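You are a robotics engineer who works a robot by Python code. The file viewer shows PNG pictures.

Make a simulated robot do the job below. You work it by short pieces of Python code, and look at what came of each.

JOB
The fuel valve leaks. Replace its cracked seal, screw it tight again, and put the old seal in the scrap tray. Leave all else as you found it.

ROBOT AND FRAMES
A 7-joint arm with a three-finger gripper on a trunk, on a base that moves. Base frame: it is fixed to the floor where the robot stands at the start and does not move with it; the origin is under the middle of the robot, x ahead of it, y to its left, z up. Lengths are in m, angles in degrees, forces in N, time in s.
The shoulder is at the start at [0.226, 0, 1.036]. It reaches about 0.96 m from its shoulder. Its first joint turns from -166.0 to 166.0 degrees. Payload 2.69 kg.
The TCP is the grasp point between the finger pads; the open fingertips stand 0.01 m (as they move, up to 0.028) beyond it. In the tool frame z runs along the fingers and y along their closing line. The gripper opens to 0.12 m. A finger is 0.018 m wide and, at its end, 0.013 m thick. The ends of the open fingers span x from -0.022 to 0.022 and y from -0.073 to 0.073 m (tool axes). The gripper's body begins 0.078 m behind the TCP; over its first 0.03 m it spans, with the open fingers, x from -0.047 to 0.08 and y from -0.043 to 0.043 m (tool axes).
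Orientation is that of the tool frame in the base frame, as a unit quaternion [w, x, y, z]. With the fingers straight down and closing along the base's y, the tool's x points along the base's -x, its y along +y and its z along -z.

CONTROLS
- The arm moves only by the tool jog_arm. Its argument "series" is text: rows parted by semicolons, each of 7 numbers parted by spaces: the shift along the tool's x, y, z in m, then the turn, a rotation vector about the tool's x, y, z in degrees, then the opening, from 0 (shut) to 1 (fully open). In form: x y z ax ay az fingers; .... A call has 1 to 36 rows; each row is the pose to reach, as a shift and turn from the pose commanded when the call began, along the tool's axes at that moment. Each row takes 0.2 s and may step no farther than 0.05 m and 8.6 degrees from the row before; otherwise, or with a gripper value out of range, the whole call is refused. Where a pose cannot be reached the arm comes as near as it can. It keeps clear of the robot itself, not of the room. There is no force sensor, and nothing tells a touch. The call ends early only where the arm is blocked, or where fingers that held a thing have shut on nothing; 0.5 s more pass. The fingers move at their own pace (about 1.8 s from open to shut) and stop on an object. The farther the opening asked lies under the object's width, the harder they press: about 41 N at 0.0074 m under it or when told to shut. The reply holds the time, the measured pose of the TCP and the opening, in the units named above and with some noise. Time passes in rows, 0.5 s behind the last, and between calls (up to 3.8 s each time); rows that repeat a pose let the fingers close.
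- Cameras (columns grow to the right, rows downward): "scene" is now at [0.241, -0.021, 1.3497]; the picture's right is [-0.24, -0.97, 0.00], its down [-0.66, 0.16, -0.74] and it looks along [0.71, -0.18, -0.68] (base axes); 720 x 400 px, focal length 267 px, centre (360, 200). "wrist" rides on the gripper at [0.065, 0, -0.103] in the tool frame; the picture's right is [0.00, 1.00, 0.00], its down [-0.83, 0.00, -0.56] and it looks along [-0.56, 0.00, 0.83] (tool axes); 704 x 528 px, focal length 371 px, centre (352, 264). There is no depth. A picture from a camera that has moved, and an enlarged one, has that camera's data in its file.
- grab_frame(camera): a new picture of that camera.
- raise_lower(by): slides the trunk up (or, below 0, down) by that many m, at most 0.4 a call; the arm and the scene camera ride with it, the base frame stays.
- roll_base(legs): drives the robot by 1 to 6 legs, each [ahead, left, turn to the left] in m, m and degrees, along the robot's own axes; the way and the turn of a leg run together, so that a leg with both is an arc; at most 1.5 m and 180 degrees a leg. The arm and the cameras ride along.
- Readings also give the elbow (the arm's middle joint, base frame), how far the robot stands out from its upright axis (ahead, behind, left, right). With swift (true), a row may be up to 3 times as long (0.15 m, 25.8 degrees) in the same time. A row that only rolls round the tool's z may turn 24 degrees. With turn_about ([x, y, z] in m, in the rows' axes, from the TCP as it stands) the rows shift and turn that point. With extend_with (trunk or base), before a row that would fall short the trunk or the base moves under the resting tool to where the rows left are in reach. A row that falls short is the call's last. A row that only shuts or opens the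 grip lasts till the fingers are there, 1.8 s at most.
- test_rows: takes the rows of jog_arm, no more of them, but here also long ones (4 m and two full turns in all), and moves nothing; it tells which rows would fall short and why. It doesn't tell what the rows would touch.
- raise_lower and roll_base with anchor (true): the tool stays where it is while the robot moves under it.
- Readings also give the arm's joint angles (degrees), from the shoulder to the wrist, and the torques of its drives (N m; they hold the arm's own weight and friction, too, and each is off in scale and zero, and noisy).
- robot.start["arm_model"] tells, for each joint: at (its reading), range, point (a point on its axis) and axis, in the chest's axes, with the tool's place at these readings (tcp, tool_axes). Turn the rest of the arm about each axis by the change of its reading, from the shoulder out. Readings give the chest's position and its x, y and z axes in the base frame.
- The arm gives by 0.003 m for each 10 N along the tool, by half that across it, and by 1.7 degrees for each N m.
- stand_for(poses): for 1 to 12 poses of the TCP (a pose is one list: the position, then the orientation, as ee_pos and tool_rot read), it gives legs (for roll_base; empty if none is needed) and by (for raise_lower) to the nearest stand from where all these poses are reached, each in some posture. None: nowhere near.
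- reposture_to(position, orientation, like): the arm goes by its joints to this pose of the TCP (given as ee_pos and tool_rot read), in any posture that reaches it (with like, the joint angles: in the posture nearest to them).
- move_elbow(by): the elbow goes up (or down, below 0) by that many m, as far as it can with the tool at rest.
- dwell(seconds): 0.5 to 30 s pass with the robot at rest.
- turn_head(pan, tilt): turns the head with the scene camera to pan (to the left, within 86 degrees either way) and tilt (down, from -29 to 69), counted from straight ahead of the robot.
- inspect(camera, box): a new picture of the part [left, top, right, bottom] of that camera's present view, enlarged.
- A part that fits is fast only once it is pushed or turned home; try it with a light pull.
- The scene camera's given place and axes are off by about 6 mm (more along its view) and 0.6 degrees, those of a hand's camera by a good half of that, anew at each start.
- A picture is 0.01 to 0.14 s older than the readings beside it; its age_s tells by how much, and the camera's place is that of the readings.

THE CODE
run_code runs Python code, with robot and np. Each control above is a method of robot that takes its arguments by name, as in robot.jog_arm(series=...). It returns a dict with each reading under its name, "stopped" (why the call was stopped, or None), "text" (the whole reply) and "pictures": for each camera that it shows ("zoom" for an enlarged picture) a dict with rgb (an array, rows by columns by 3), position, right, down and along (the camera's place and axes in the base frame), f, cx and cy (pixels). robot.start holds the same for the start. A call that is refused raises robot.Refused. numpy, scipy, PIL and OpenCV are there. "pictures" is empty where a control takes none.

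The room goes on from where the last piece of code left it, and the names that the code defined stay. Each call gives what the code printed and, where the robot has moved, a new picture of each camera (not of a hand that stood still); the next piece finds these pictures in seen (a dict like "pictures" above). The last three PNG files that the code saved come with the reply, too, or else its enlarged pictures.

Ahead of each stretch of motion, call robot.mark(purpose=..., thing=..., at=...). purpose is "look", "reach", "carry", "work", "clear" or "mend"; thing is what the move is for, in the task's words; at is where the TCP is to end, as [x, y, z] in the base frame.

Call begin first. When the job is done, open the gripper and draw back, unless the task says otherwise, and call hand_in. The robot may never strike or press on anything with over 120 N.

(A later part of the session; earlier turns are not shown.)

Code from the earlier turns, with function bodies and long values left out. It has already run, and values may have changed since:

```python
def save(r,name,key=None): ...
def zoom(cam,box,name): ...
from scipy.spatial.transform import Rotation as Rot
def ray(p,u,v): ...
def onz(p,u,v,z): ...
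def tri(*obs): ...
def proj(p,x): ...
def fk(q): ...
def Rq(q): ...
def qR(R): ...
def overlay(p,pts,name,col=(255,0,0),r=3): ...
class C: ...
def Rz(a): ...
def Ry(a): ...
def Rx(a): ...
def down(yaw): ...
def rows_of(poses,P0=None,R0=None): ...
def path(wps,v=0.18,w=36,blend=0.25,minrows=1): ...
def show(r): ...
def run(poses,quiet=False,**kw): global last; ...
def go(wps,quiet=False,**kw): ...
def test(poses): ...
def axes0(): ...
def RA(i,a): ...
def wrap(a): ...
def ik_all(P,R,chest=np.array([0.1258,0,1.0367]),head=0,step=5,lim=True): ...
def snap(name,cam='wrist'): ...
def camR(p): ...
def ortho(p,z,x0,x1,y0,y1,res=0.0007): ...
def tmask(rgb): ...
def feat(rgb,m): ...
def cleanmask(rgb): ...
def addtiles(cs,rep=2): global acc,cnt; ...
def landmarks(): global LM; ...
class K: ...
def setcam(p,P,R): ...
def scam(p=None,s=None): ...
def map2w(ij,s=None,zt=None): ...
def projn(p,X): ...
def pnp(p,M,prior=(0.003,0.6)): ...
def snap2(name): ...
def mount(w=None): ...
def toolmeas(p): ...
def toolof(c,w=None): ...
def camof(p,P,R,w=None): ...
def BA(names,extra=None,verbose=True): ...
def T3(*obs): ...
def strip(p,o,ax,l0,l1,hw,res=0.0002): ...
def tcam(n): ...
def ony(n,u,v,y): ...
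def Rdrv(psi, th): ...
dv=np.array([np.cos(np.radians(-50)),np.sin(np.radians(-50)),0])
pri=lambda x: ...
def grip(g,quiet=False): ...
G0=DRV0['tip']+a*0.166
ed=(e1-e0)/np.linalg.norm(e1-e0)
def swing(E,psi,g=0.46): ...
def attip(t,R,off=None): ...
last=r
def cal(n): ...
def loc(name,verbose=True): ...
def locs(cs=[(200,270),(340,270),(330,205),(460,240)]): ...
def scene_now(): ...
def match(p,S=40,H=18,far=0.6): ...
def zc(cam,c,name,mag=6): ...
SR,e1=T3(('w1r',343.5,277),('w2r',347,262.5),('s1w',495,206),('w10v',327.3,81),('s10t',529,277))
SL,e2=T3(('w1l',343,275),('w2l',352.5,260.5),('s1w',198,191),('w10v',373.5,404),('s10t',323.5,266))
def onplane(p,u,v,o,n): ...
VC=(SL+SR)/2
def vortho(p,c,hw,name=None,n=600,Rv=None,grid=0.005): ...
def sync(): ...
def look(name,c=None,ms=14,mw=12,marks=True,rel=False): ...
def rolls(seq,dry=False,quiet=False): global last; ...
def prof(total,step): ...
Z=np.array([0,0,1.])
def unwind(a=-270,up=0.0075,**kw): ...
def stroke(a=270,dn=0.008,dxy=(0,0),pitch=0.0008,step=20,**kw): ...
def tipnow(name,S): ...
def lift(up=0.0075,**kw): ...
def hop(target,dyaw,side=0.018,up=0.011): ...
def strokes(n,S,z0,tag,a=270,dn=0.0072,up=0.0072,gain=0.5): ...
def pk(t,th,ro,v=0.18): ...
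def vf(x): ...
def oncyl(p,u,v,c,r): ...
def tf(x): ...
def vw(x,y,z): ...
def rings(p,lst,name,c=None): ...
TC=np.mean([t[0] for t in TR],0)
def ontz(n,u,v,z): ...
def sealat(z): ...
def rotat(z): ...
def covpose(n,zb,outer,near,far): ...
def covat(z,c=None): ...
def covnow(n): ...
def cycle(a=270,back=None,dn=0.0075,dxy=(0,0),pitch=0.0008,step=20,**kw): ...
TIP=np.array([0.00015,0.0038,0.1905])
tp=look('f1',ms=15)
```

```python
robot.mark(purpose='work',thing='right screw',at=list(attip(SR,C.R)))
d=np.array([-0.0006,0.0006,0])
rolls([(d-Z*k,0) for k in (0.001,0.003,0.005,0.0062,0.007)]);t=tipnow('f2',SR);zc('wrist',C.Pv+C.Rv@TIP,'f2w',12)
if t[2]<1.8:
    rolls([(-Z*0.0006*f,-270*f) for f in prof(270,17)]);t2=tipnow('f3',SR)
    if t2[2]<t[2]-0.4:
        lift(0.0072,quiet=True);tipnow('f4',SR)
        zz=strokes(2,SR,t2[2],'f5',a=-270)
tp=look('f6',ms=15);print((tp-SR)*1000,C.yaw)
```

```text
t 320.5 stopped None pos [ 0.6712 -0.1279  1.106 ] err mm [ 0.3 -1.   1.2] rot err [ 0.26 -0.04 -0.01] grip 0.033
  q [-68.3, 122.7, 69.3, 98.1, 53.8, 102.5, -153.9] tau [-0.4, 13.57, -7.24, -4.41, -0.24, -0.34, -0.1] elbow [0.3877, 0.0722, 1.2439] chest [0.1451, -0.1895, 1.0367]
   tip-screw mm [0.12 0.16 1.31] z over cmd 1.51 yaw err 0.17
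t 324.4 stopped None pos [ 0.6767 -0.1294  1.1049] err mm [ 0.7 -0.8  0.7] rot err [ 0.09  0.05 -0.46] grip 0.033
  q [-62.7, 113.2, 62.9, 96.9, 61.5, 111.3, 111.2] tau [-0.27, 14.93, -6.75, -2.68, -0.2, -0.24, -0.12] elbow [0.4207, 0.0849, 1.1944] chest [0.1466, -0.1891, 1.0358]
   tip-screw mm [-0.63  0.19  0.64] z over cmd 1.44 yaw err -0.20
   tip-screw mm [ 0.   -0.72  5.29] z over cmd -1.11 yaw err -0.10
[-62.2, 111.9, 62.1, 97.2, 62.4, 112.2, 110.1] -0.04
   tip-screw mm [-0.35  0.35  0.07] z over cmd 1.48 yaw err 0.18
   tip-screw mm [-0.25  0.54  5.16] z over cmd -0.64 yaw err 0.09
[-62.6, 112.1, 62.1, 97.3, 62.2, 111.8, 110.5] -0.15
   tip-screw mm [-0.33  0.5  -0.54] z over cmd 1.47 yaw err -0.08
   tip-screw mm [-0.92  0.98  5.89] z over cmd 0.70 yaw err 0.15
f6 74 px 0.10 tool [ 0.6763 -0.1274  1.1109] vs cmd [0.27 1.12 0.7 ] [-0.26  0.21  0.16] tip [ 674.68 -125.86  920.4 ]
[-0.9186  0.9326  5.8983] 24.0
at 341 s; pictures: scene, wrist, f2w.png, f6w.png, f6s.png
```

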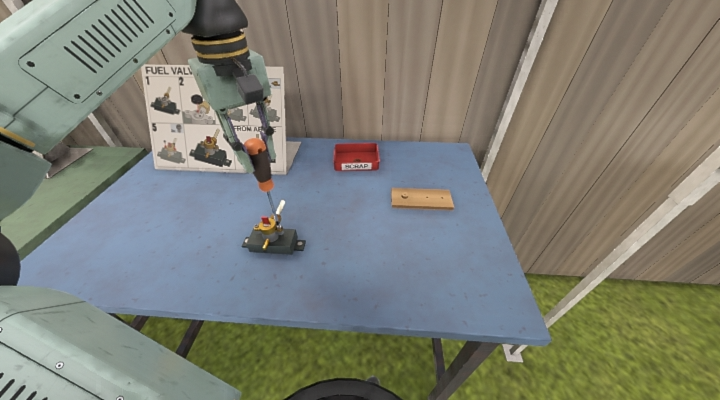

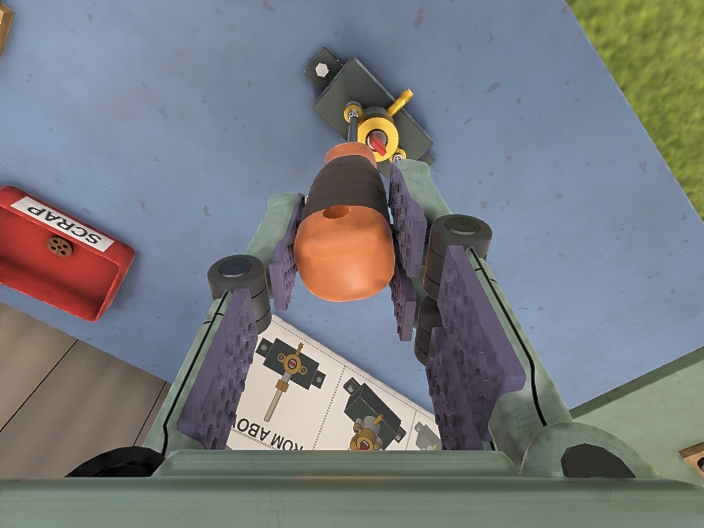

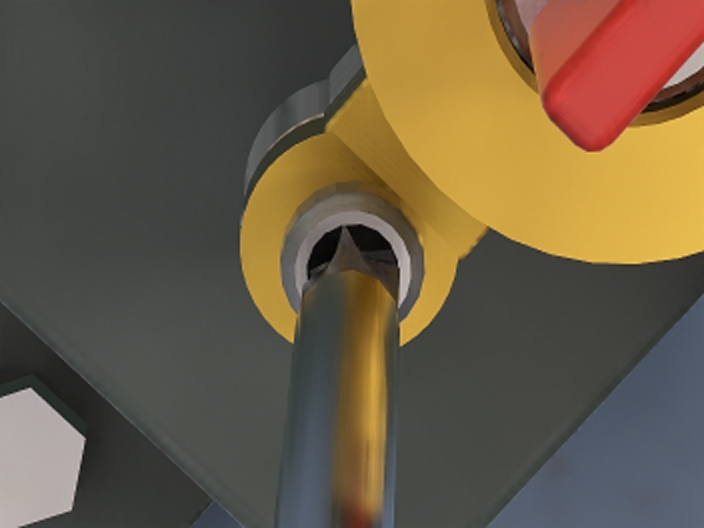

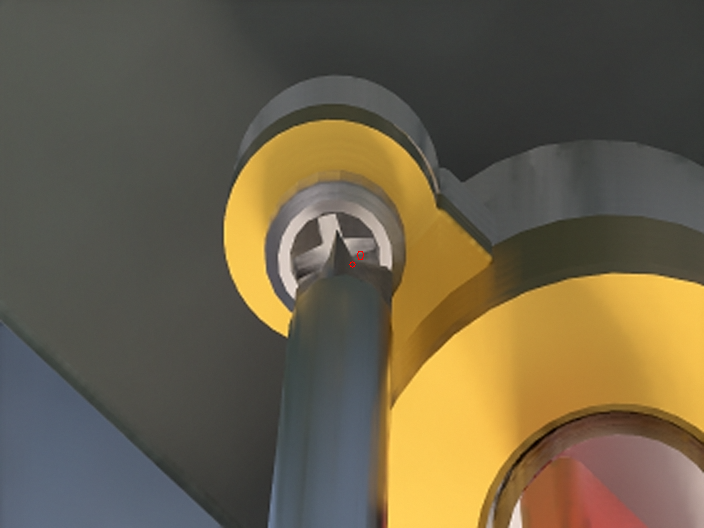

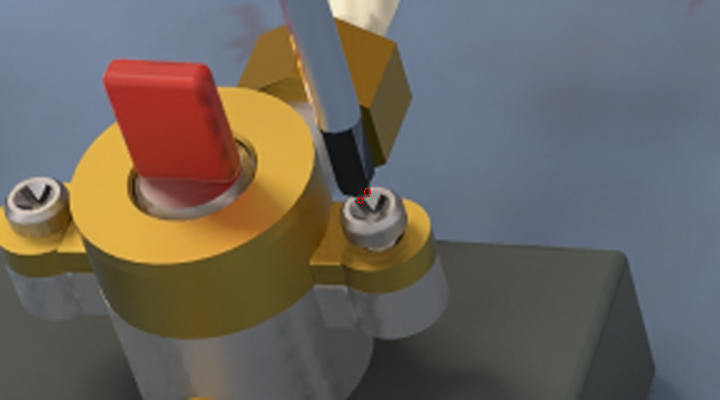

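```python
TIP=np.array([0.0,0.00325,0.1905])
zz=strokes(1,SR,-0.54,'f7',a=-270,dn=0.0078)
if zz is not None: zz=strokes(2,SR,zz,'f8',a=-270)
tp=look('f9',ms=15);print((tp-SR)*1000,C.yaw)
```

```text
[-61.7, 111.3, 61.7, 97.2, 63.0, 112.9, 109.6] -0.04
   tip-screw mm [-0.23  0.2  -1.14] z over cmd 2.05 yaw err 0.25
   tip-screw mm [ 0.63 -1.06  3.74] z over cmd -0.27 yaw err 0.06
[-62.5, 112.8, 63.0, 97.0, 61.7, 111.4, 110.8] -0.07
   tip-screw mm [-0.37  0.28 -1.7 ] z over cmd 2.09 yaw err 0.07
   tip-screw mm [0.05 0.82 3.67] z over cmd 0.26 yaw err -0.08
[-62.2, 112.3, 62.6, 97.3, 62.3, 111.9, 110.0] -0.13
   tip-screw mm [-0.23  0.44 -2.34] z over cmd 2.05 yaw err 0.47
   tip-screw mm [-0.17 -0.31  1.77] z over cmd -1.04 yaw err 0.13
f9 73 px 0.09 tool [ 0.6768 -0.1292  1.1068] vs cmd [ 0.78 -0.53 -1.03] [0.03 0.22 0.14] tip [ 675.47 -127.11  916.28]
[-0.1356 -0.3107  1.7793] 24.0
at 365 s; pictures: scene, wrist, f9w.png, f9s.png
```

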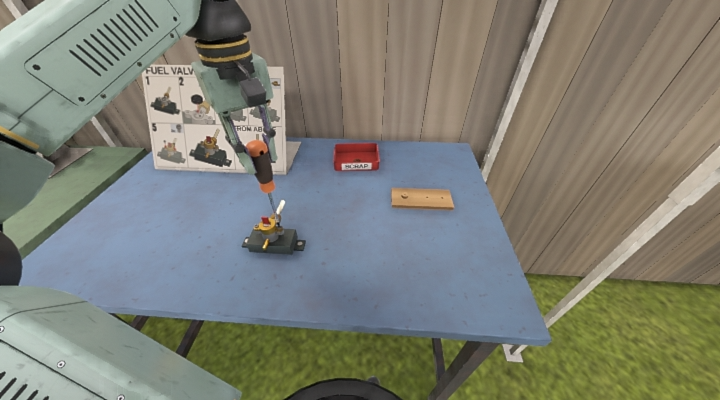

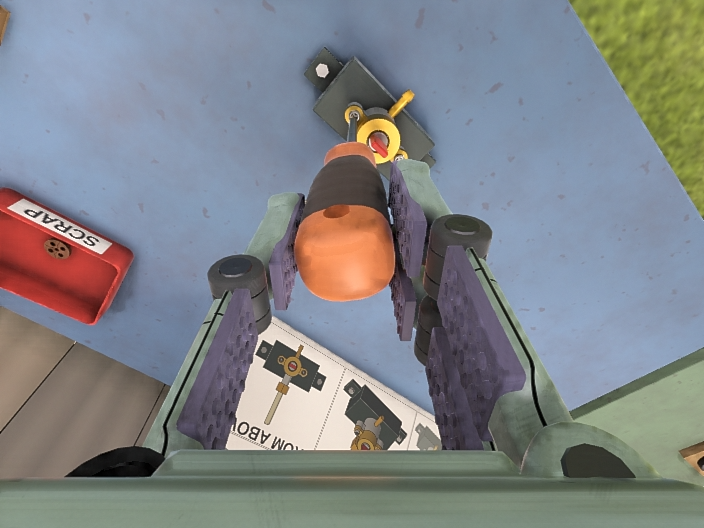

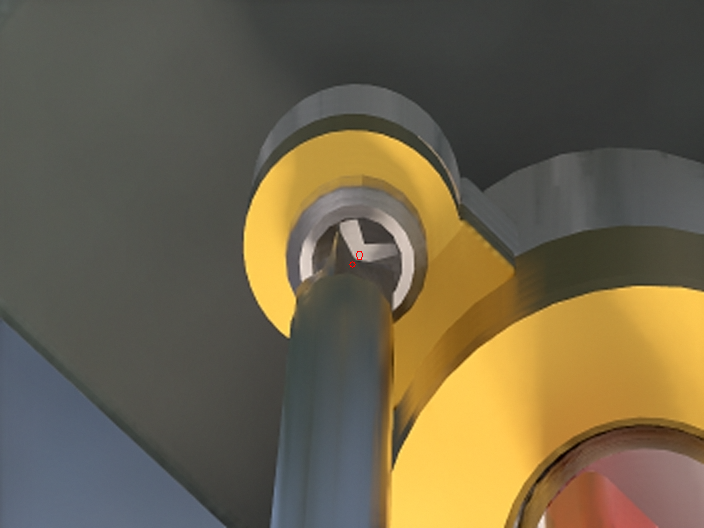

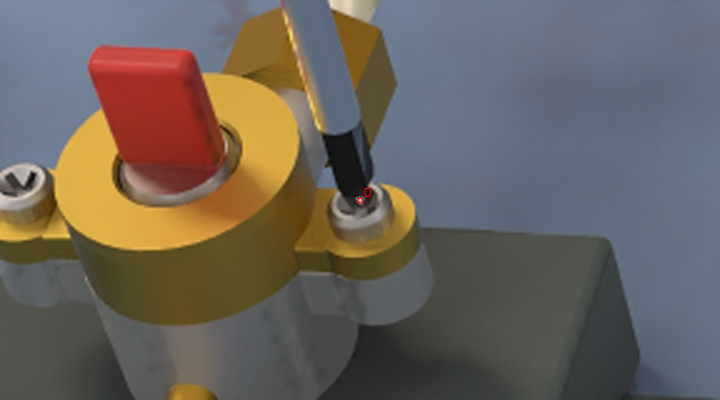

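```python
TIP=np.array([0.0,0.0028,0.1905])
def feel(name,S):
    loc(name,verbose=False);t=(C.Pv+C.Rv@TIP-S)*1000
    print('yaw %.1f'%C.yaw,'tau7',last['joint torques'][6],'yaw lag %.2f'%Rot.from_matrix(C.Rv@C.R.T).as_rotvec(degrees=True)[2],'tip',t.round(2),'press mm %.1f'%((C.Pv-C.P)[2]*1000));return last['joint torques'][6]+0.09,t
d=np.array([0,0.0004,0])
s=[(d*f+Z*0.0008*min(1,4*f),270*f) for f in prof(270,21)]+[(d-Z*k,270) for k in (0.001,0.0035,0.006,0.008,0.0098)]+[(d-Z*(0.0098+0.0003*f),270-125*f) for f in prof(125,18)]
rolls(s);tq,t=feel('h0',SR)
for i in range(8):
    if abs(tq)>0.18 or t[2]>-2.2: break
    rolls([(Z*0,-6),(Z*0,-12),(Z*0,-15)],quiet=True);tq,t=feel('h%d'%(i+1),SR)
tp=look('h9',ms=15)
```

```text
t 370.7 stopped None pos [ 0.6755 -0.1229  1.1014] err mm [0.1 0.1 3.7] rot err [0.05 0.12 0.32] grip 0.0327
  q [-63.0, 112.4, 62.8, 97.2, 62.3, 111.8, -34.0] tau [0.85, 13.34, -4.37, -1.82, -0.53, -0.44, -0.05] elbow [0.4188, 0.0878, 1.1879] chest [0.1454, -0.1897, 1.0358]
yaw 169.0 tau7 -0.05 yaw lag 0.31 tip [-0.13  0.28 -2.61] press mm 4.7
yaw 154.0 tau7 -0.04 yaw lag 0.43 tip [ 0.13  0.04 -2.61] press mm 4.7
yaw 139.0 tau7 -0.07 yaw lag 0.31 tip [ 0.25 -0.25 -2.63] press mm 4.7
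yaw 124.0 tau7 -0.04 yaw lag 0.15 tip [ 0.22 -0.62 -2.67] press mm 4.6
yaw 109.0 tau7 -0.05 yaw lag 0.21 tip [ 0.04 -0.66 -2.64] press mm 4.7
yaw 94.0 tau7 0.12 yaw lag 0.53 tip [-0.21 -0.6  -2.85] press mm 4.4
h9 57 px 0.07 tool [ 0.6773 -0.1266  1.1022] vs cmd [-0.34 -1.04  4.5 ] [ 0.11 -0.04  0.53] tip [ 675.39 -127.38  911.71]
at 376 s; pictures: scene, wrist, h9w.png, h9s.png
```

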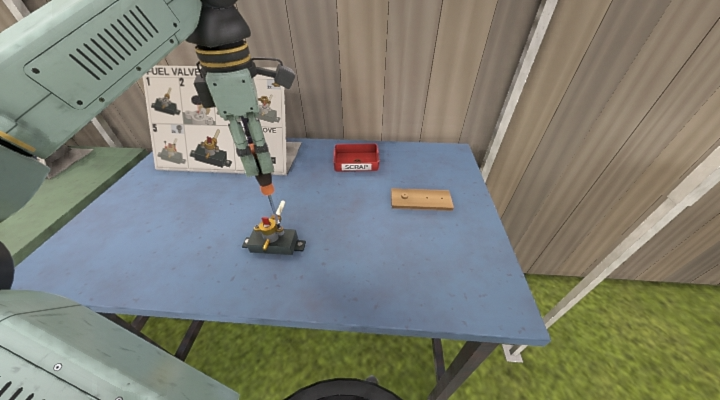

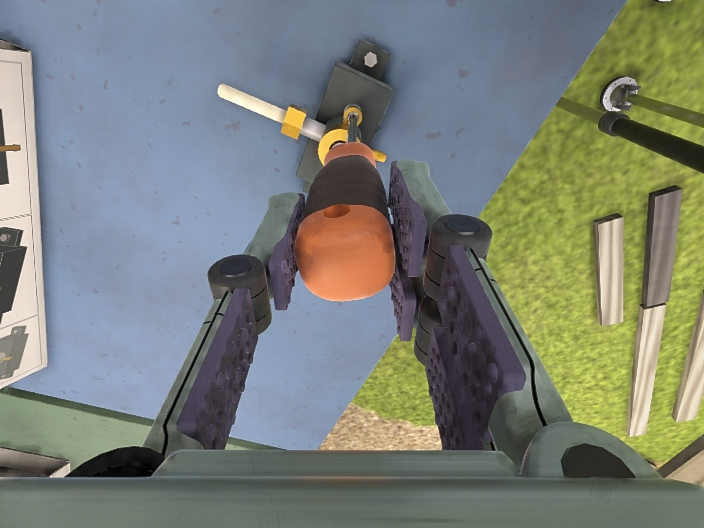

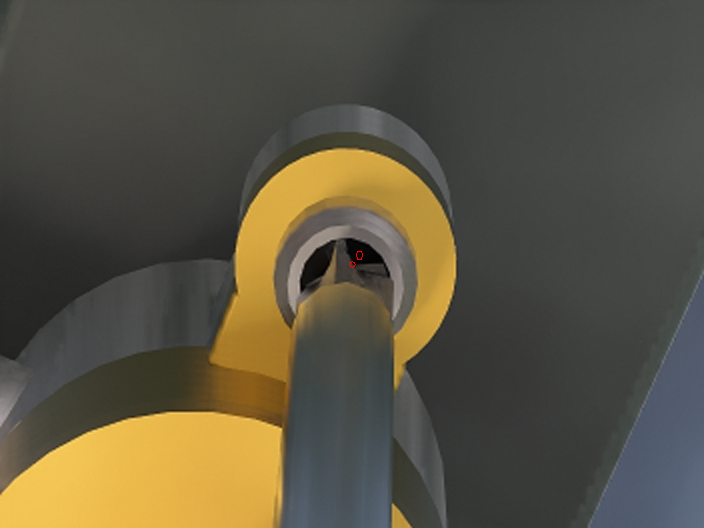

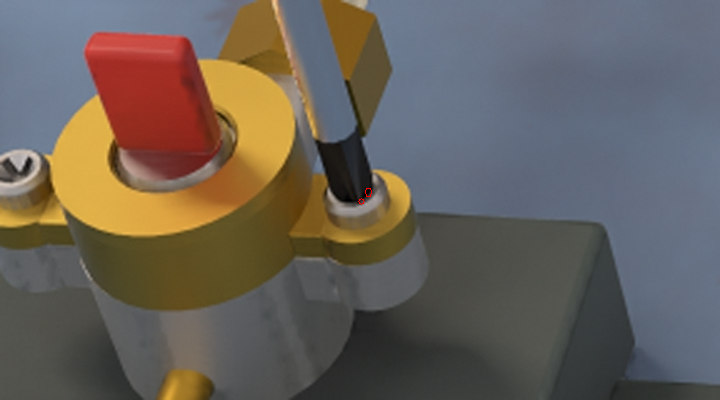

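```python
for i in range(5):
    rolls([(Z*0,-3),(Z*0,-6)],quiet=True);tq,t=feel('i%d'%i,SR)
    if abs(tq)>0.55 or t[2]>-2.4: break
tp=look('i9',ms=15)
```

```text
yaw 88.0 tau7 0.18 yaw lag 0.70 tip [-0.3  -0.54 -2.82] press mm 4.5
yaw 82.0 tau7 0.17 yaw lag 0.97 tip [-0.39 -0.54 -2.8 ] press mm 4.5
yaw 76.0 tau7 0.28 yaw lag 0.94 tip [-0.52 -0.5  -2.88] press mm 4.4
yaw 70.0 tau7 0.3 yaw lag 0.90 tip [-0.59 -0.49 -2.81] press mm 4.5
yaw 64.0 tau7 0.3 yaw lag 1.14 tip [-0.64 -0.4  -2.77] press mm 4.5
i9 54 px 0.08 tool [ 0.6777 -0.1281  1.1022] vs cmd [ 0.25 -1.14  4.51] [0.21 0.27 1.14] tip [ 674.93 -127.18  911.73]
at 380 s; pictures: scene, wrist, i9w.png, i9s.png
```

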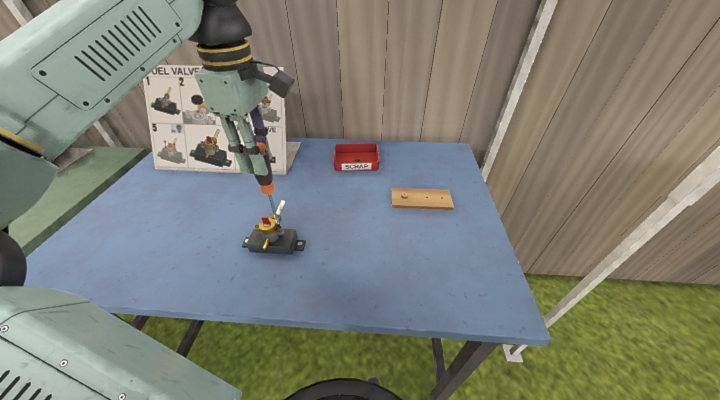

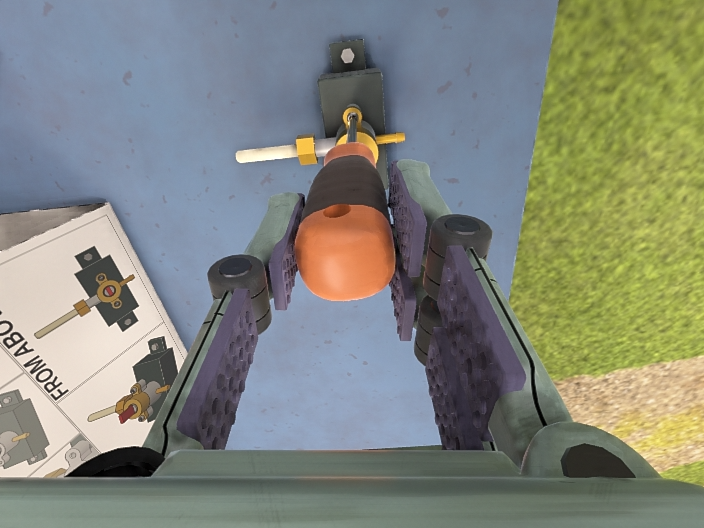

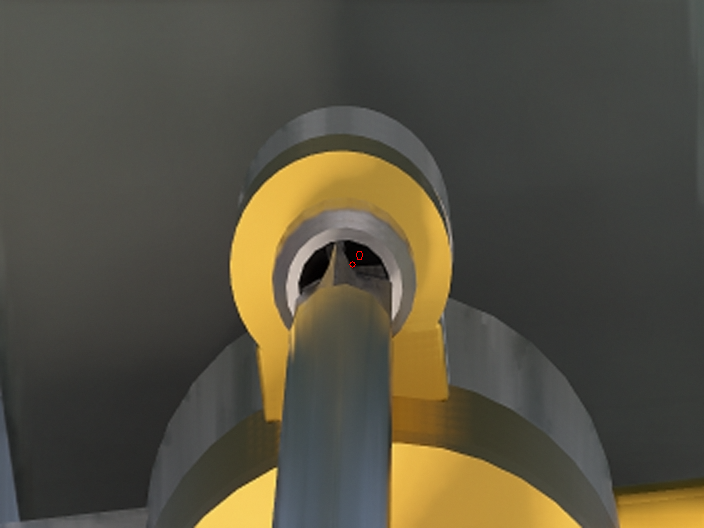

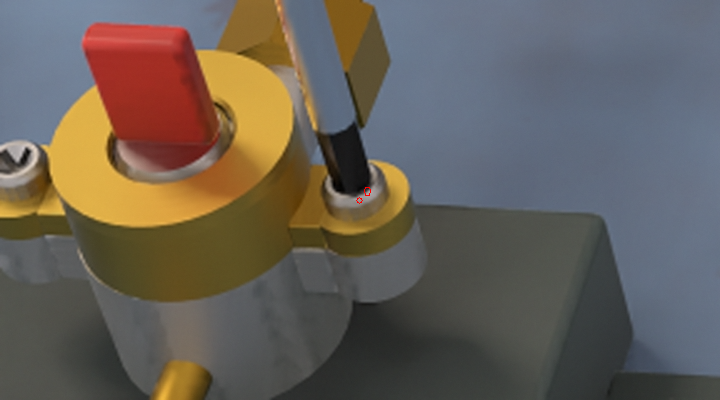

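```python
for i in range(4):
    rolls([(Z*0,-3),(Z*0,-6)],quiet=True);tq,t=feel('j%d'%i,SR)
    if abs(tq)>0.65 or t[2]>-2.5: break
tp=look('j9',ms=15)
```

```text
yaw 58.0 tau7 0.42 yaw lag 1.15 tip [-0.77 -0.36 -2.85] press mm 4.4
yaw 52.0 tau7 0.48 yaw lag 1.16 tip [-0.85 -0.22 -2.82] press mm 4.5
yaw 46.0 tau7 0.52 yaw lag 1.47 tip [-0.82 -0.15 -2.84] press mm 4.4
yaw 40.0 tau7 0.57 yaw lag 1.44 tip [-0.71 -0.07 -2.82] press mm 4.5
j9 65 px 0.07 tool [ 0.6769 -0.1283  1.1022] vs cmd [ 0.19 -0.43  4.49] [0.09 0.26 1.44] tip [ 674.9  -126.87  911.71]
at 383 s; pictures: scene, wrist, j9w.png, j9s.png
```

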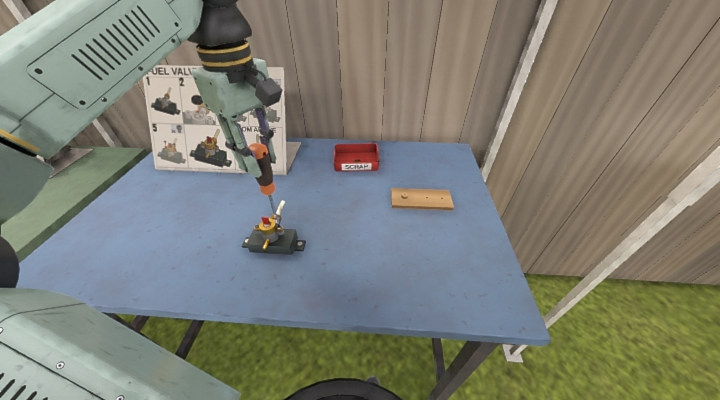

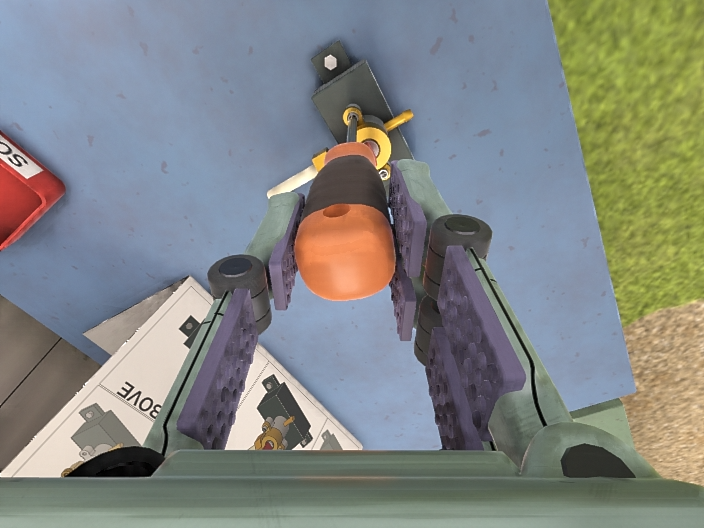

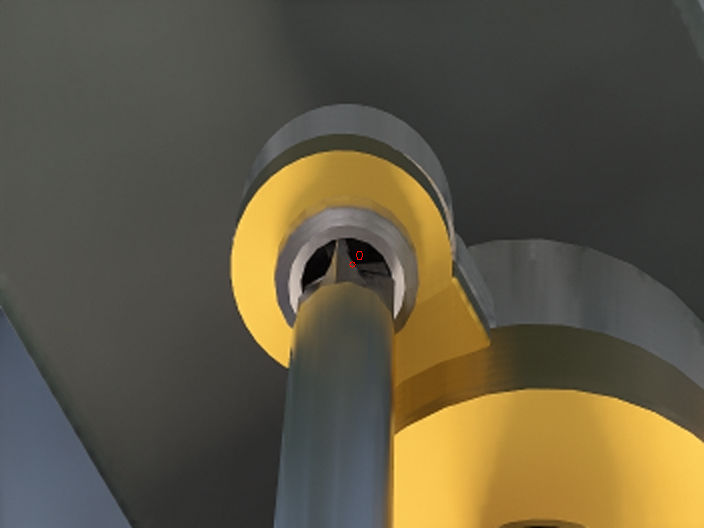

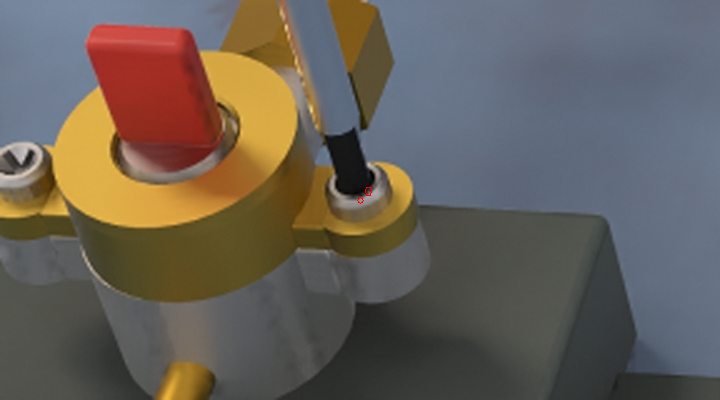

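```python
rolls([(Z*0.002,1.2),(Z*0.005,2),(Z*0.008,2),(Z*0.0105,2)],quiet=True)
TIP=np.array([-0.0006,0.0024,0.1905])
tp=look('k0',ms=15);sync()
robot.mark(purpose='reach',thing='left screw',at=list(attip(SL,down(293))))
rolls(hop(SL+Z*0.0035,294-C.yaw))
tp=look('k1',ms=15);print((tp-SL)*1000,C.yaw,Rot.from_matrix(C.Rv@down(294).T).as_rotvec(degrees=True))
```

```text
k0 64 px 0.08 tool [ 0.6783 -0.1282  1.1083] vs cmd [ 1.55 -0.44  0.11] [0.17 0.27 0.18] tip [ 676.95 -126.45  917.83]
t 390.6 stopped None pos [ 0.6874 -0.0801  1.108 ] err mm [-1.8 -0.8 -0.7] rot err [-0.07 -0.35 -0.29] grip 0.0327
  q [-69.3, 120.9, 70.7, 92.5, 57.0, 104.9, -146.6] tau [-0.04, 16.36, -8.48, -4.68, -0.19, -0.15, -0.06] elbow [0.384, 0.0839, 1.2313] chest [0.1466, -0.1888, 1.036]
k1 84 px 0.08 tool [ 0.6893 -0.0803  1.108 ] vs cmd [ 0.07 -1.04 -0.72] [ 0.03 -0.16 -0.25] tip [692.06 -80.23 917.46]
[ 0.6088 -0.9596  2.7902] 294.0 [-0.0932 -0.1043 -0.2912]
at 391 s; pictures: scene, wrist, k0s.png, k1w.png, k1s.png
```

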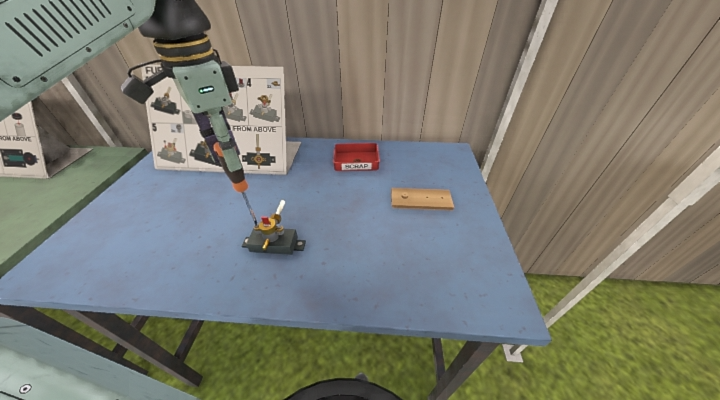

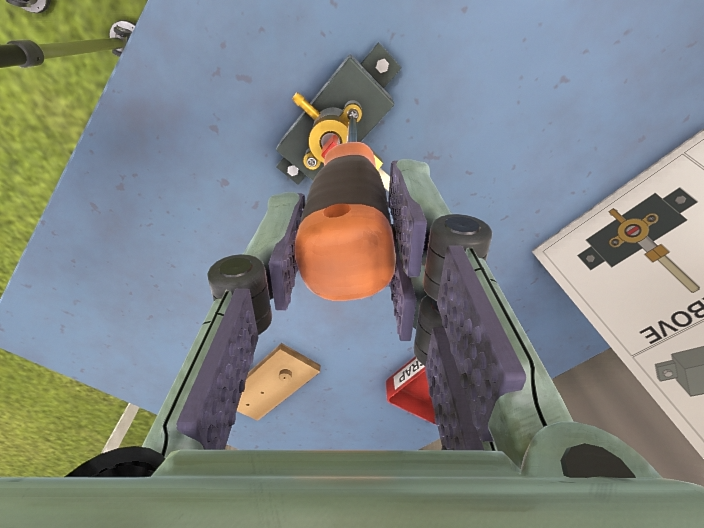

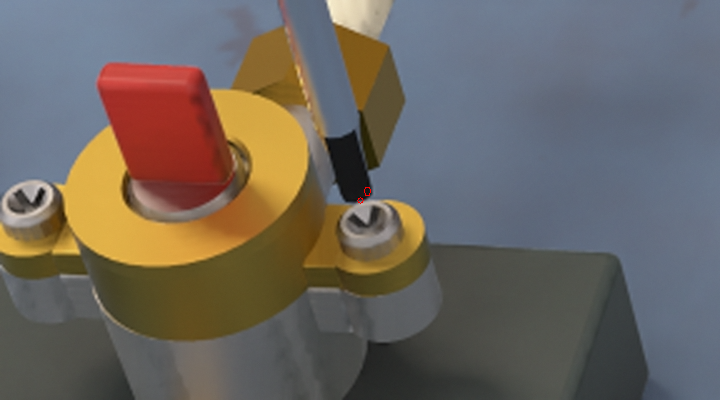

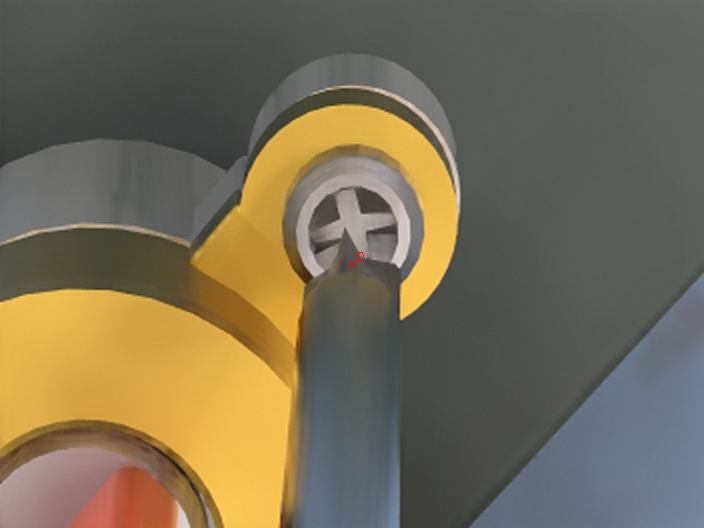

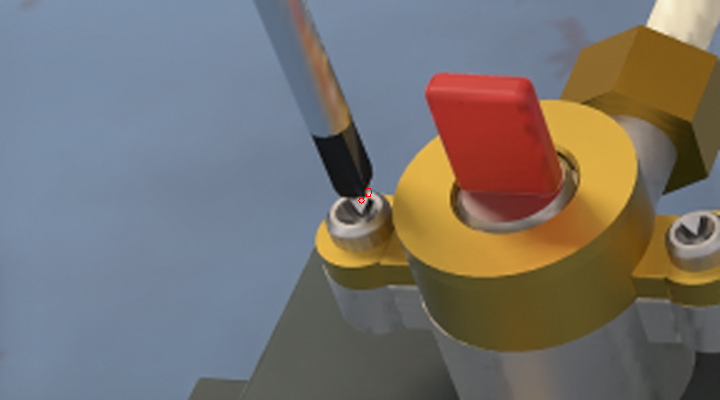

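```python
robot.mark(purpose='work',thing='left screw',at=list(attip(SL-Z*0.003,C.R)))
d=np.array([-0.0004,0.0009,0])
rolls([(d-Z*k,0) for k in (0.001,0.0035,0.006,0.0085,0.0103)],quiet=True);tq,t=feel('l0',SL)
if t[2]<-2.0:
    rolls([(-Z*0.0004*f,-200*f) for f in prof(200,16)],quiet=True);tq,t=feel('l1',SL)
    for i in range(4):
        if tq>0.54 or t[2]>-2.5: break
        a=min(28,max(6,(0.60-tq)/0.0083))
        rolls([(Z*0,-a*f) for f in prof(a,7)],quiet=True);tq,t=feel('l%d'%(i+2),SL)
tp=look('l9',ms=15)
```

```text
yaw 294.0 tau7 -0.14 yaw lag 0.05 tip [ 0.19 -0.1  -2.52] press mm 4.3
yaw 94.0 tau7 0.07 yaw lag 0.11 tip [ 0.18  0.09 -3.11] press mm 4.1
yaw 66.0 tau7 0.27 yaw lag 0.90 tip [-0.03 -0.11 -2.98] press mm 4.2
yaw 38.0 tau7 0.53 yaw lag 1.20 tip [-0.27  0.02 -3.  ] press mm 4.2
l9 66 px 0.08 tool [ 0.6907 -0.0798  1.1022] vs cmd [-1.51  0.39  4.21] [-0.38 -0.5   1.2 ] tip [691.17 -79.25 911.67]
at 398 s; pictures: scene, wrist, l9w.png, l9s.png
```

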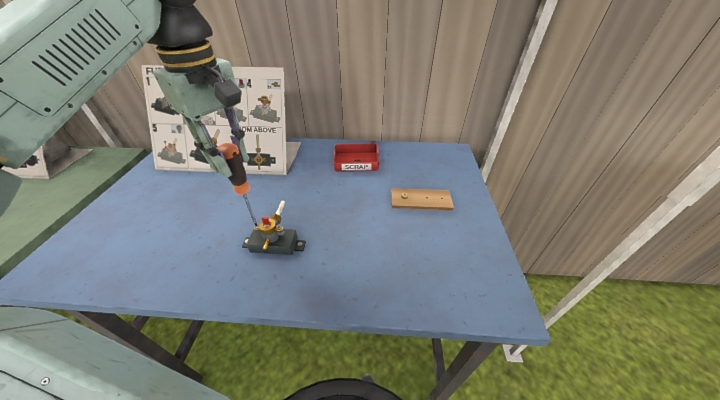

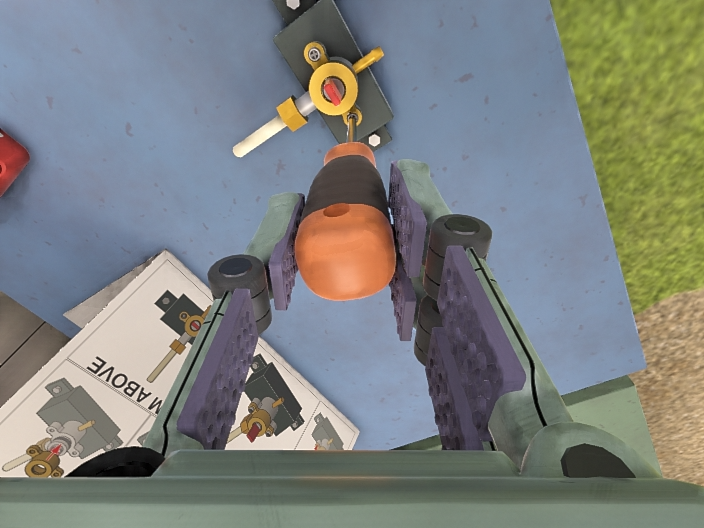

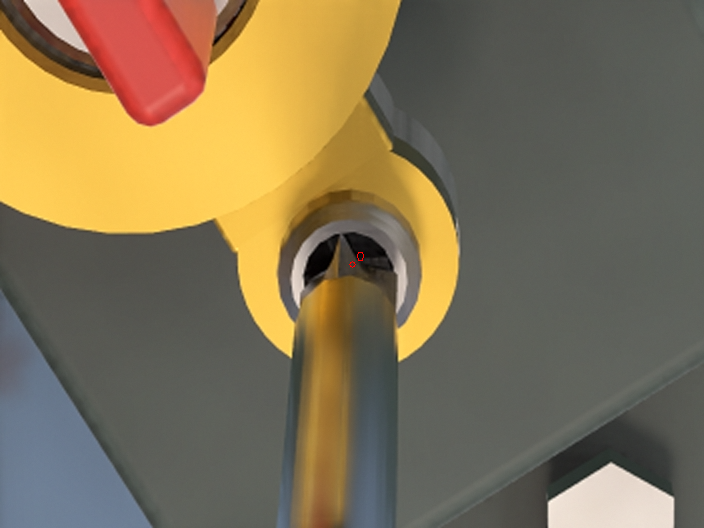

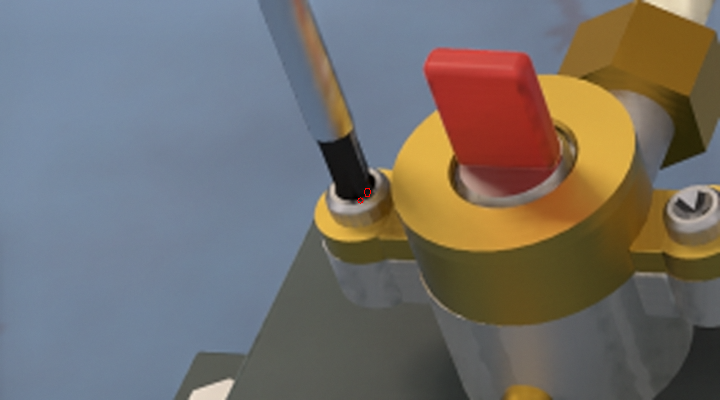

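```python
robot.mark(purpose='clear',thing='left screw',at=list(C.P+Z*0.012))
rolls([(Z*0.002,1.2),(Z*0.005,2),(Z*0.009,2),(Z*0.013,2)],quiet=True)
TIP=np.array([-0.0009,0.0022,0.1905])
loc('m0');zc('wrist',VC,'m0v',4.5);sync()
RP=Rdrv(-49.6,3.0);PP=np.array([0.6020,0.2475,0.8663])-ed*0.03;tpk=PP+RP@TIP
wp=[pk([0.695,-0.062,0.945],90,80,0.08),pk([0.70,0.01,0.945],68,45),pk([0.71,0.06,0.92],35,12),pk(tpk+[-0.001,0.001,0.03],7,0),(PP+Z*0.008,RP,None,0.06)]
E2=PP+dv*0.025;E2[2]=0.882
r=test(wp+[(E2,Rdrv(-50,90)),([G0[0],G0[1],0.9],Rdrv(-96.8,90))])
if 'every row' in r['text']:
    robot.mark(purpose='carry',thing='screwdriver',at=list(PP))
    go(wp);loc('m1');locs();zc('scene',PP+dv*0.05,'m1s',4);zc('wrist',VC+[0,0,-0.008],'m1v',6)
```

```text
m0 66 px 0.08 tool [ 0.6924 -0.0799  1.1102] vs cmd [ 0.12  0.25 -0.76] [-0.18  0.1  -0.12] tip [691.2  -78.67 919.7 ]
every row is in reach
t 404.7 stopped None pos [0.5931 0.2191 0.8737] err mm [ 0.5  0.1 -0.6] rot err [ 0.05 -0.16 -0.2 ] grip 0.0327
  q [-102.4, 57.2, 62.9, 67.8, 42.8, 96.0, 81.8] tau [-0.37, 22.32, -7.7, 6.08, -2.16, -0.41, -0.1] elbow [0.2112, 0.12, 0.8545] chest [0.1458, -0.1891, 1.0374]
m1 66 px 0.14 tool [0.5931 0.2185 0.8744] vs cmd [ 0.5  -0.47  0.05] [-0.13 -0.1  -0.16] tip [714.28  71.91 864.01]
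scene 137 px 0.037 [-0.12 -0.27 -0.05] [-0.    -0.002  0.005] [ 0.259  -0.2049  1.3483]
at 405 s; pictures: scene, wrist, m0v.png, m1s.png, m1v.png
```

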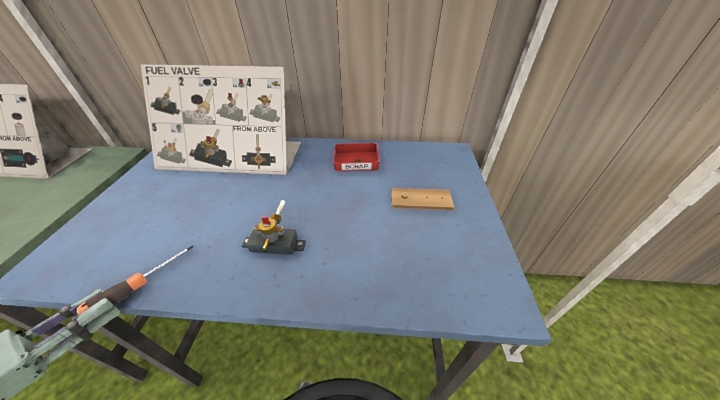

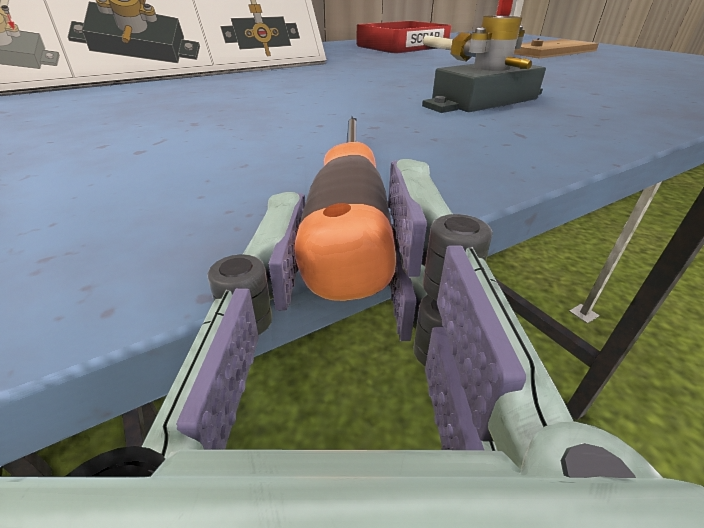

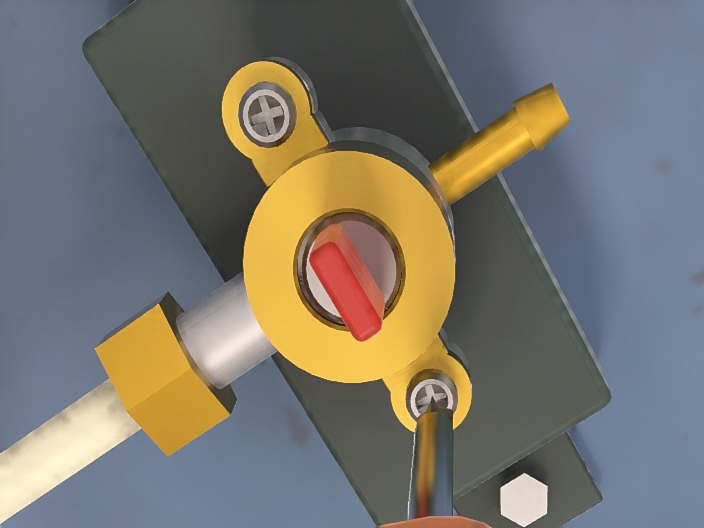

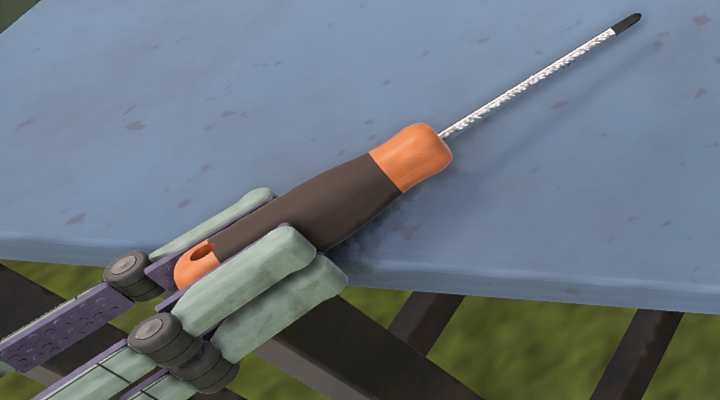

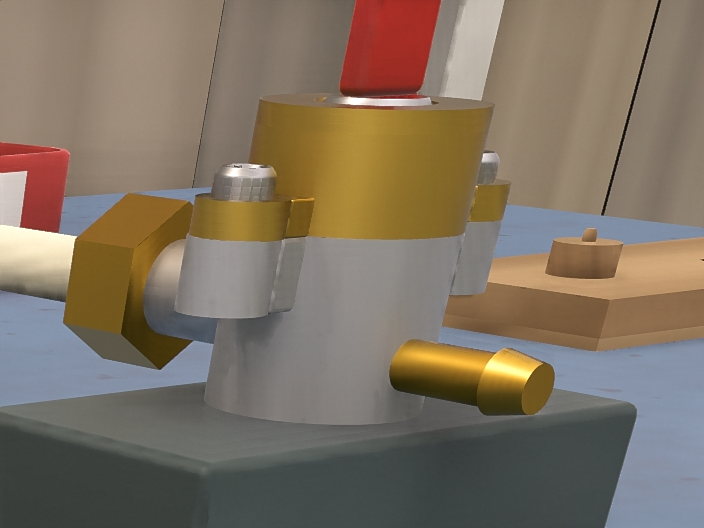

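```python
go([(C.P-Z*0.0086,None,None,0.025)],quiet=True)
robot.mark(purpose='reach',thing='screwdriver',at=list(E2))
run([(C.P,C.R,g) for g in (0.27,0.3,0.36,0.46)]);loc('m2');sync()
E2=C.Pv+C.Rv@[0,0.0003,0.0245];E2[2]=0.8825
wp=swing(E2,-50.2)[:-1][::-1]+[(E2+Z*0.001,Rdrv(-50.2,90),0.44)]
go(wp);loc('m3');print((C.Pv-E2)*1000);zc('scene',E2+dv*0.05,'m3s',4);
```

```text
t 407.4 stopped None pos [0.5924 0.219  0.8665] err mm [-0.2 -0.   0.8] rot err [ 0.02 -0.24 -0.02] grip 0.0549
  q [-102.3, 56.8, 63.1, 67.1, 43.2, 96.3, 82.7] tau [0.0, 21.88, -7.38, 5.92, -1.86, -0.27, -0.09] elbow [0.211, 0.1217, 0.852] chest [0.1457, -0.1891, 1.0374]
m2 60 px 0.12 tool [0.5932 0.2188 0.866 ] vs cmd [ 0.59 -0.21  0.31] [-0.12 -0.11 -0.17] tip [714.36  72.15 855.68]
t 410.8 stopped None pos [0.6083 0.1987 0.8823] err mm [-0.5 -1.2 -1.2] rot err [0.2  0.16 0.15] grip 0.0519
  q [-95.0, 96.1, 83.7, 95.2, 83.6, 95.7, 49.2] tau [0.04, 20.53, -10.53, -1.31, -0.34, 0.02, -0.03] elbow [0.251, 0.1712, 1.081] chest [0.1458, -0.1883, 1.0371]
few matches 4
m3 0 px 9.00 tool [0.6094 0.2005 0.883 ] vs cmd [ 0.66  0.61 -0.53] [ 0.14 -0.07  0.35] tip [607.4  200.29 692.47]
[0.6597 0.6104 0.471 ]
at 411 s; pictures: scene, wrist, m3s.png
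```

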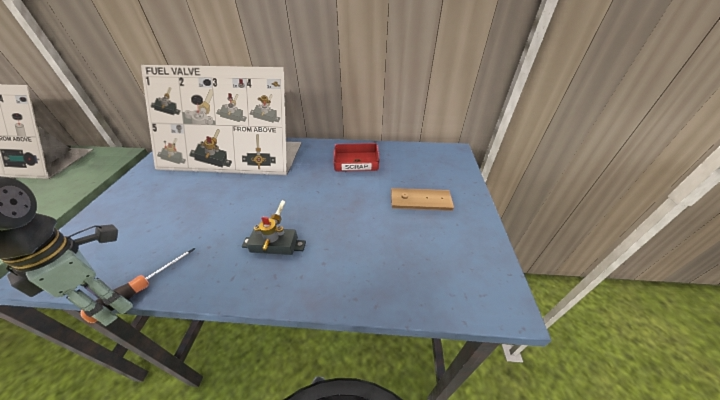

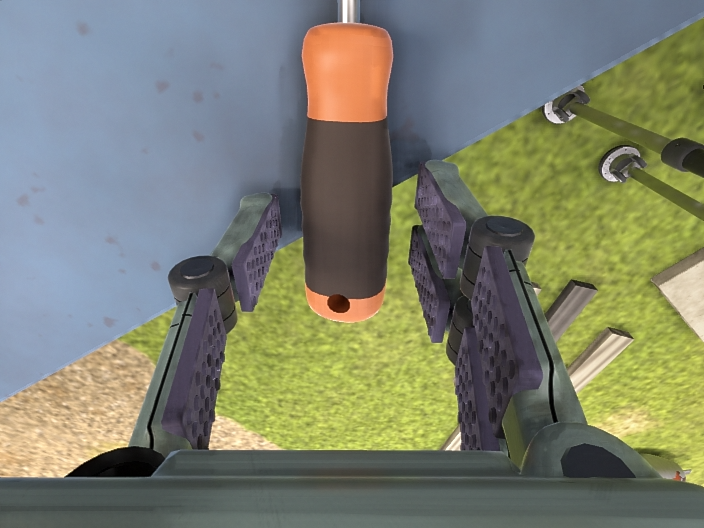

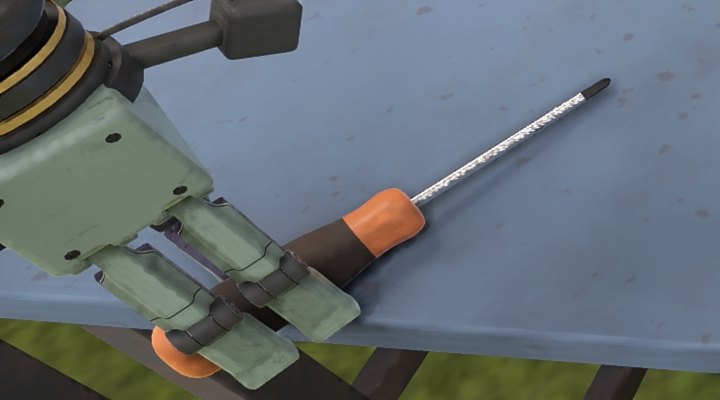

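```python
grip(0)
HP=np.array([0.6984,0.2342,C.P[2]])
robot.mark(purpose='carry',thing='screwdriver',at=list(HP))
go([(C.P+[0.003,0,0.018],None,None,0.08),(HP+[-0.003,0,0.018],Rdrv(-96.9,90),None),(HP,None,None,0.04)]);loc('m4')
robot.mark(purpose='clear',thing='screwdriver',at=[0.58,0.2,1.03])
run([(C.P,C.R,g) for g in (0.27,0.31,0.38,0.48)],quiet=True)
go([(C.P+Z*0.055,None,0.6,0.1),([0.58,0.2,1.03],None,1.0,0.15)])
locs();zc('scene',VC,'z1',12);zc('scene',TC,'z2',8)
p=zc('scene',np.array([0.69,0.17,0.86]),'z3',4);overlay(p,[T3(('s2d',637,181),('w2d',239,64))[0],T3(('s2d',363,198),('w2d',386,317))[0]],'z3.png')
```

```text
t 412.0 stopped None pos [0.6082 0.1986 0.8825] err mm [-0.6 -1.3 -1. ] rot err [0.2  0.16 0.04] grip 0.033
  q [-95.0, 96.1, 83.7, 95.2, 83.6, 95.7, 49.3] tau [0.01, 19.83, -10.34, -1.21, -0.18, -0.14, -0.08] elbow [0.251, 0.1712, 1.081] chest [0.1457, -0.1883, 1.0371]
t 414.9 stopped None pos [0.698  0.2348 0.883 ] err mm [-0.4  0.6 -0.5] rot err [ 0.08 -0.09  0.17] grip 0.033
  q [-79.2, 95.6, 84.9, 71.8, 86.4, 96.5, 103.7] tau [-0.53, 24.15, -9.71, -0.7, -0.24, -0.09, -0.05] elbow [0.3475, 0.1557, 1.0778] chest [0.1458, -0.1883, 1.0371]
m4 14 px 0.10 tool [0.6984 0.2352 0.8836] vs cmd [0.01 0.96 0.09] [0.06 0.03 0.37] tip [696.23 236.52 693.09]
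t 418.8 stopped None pos [0.5791 0.1989 1.0288] err mm [-0.9 -1.1 -1.2] rot err [ 0.3  -0.34  0.25] grip 0.1196
  q [-97.7, 108.0, 73.7, 90.3, 71.6, 105.1, 98.9] tau [0.46, 19.28, -8.87, -2.97, -0.33, 0.06, -0.04] elbow [0.2309, 0.1506, 1.16] chest [0.1457, -0.1883, 1.0367]
scene 135 px 0.031 [-0.14 -0.28  0.01] [-0.    -0.     0.002] [ 0.2589 -0.205   1.3488]
at 419 s; pictures: scene, wrist, z1.png, z2.png, z3.png
```

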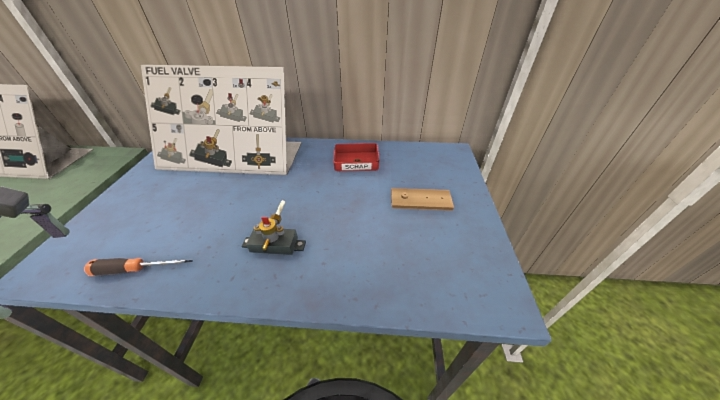

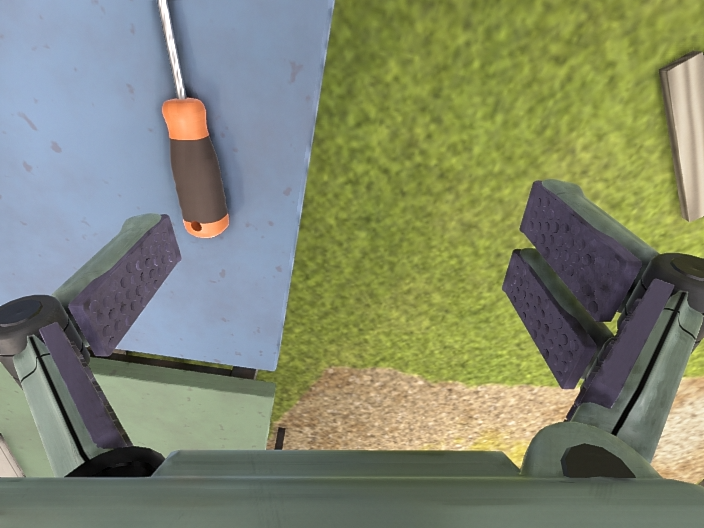

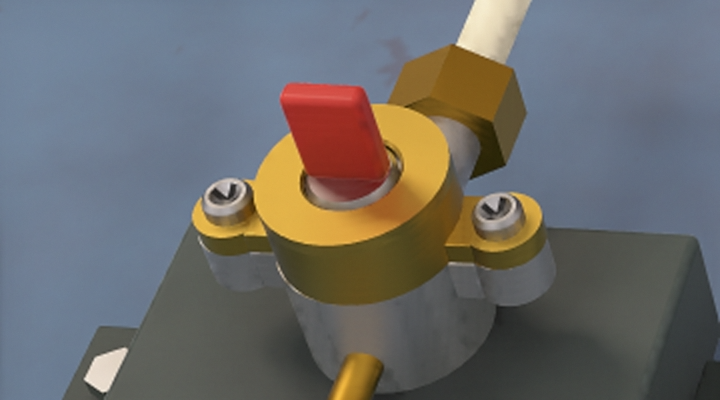

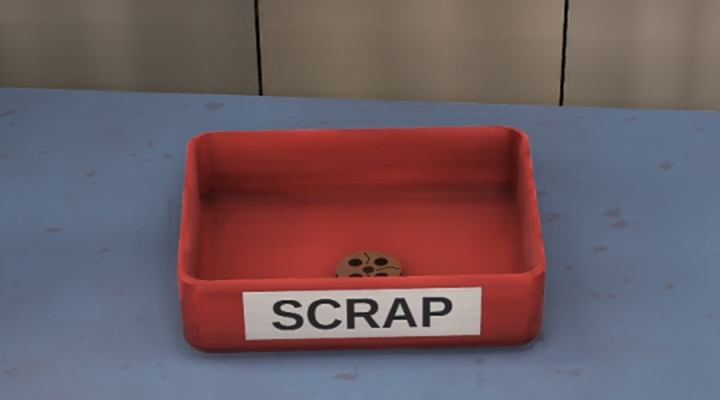

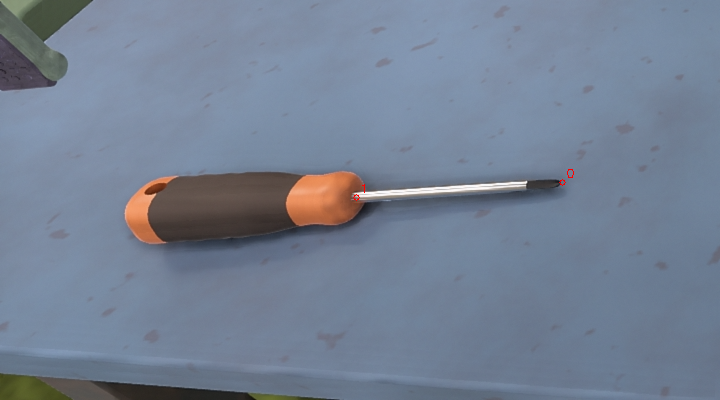

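Request:
hand_in()

```text
Handed in.
```

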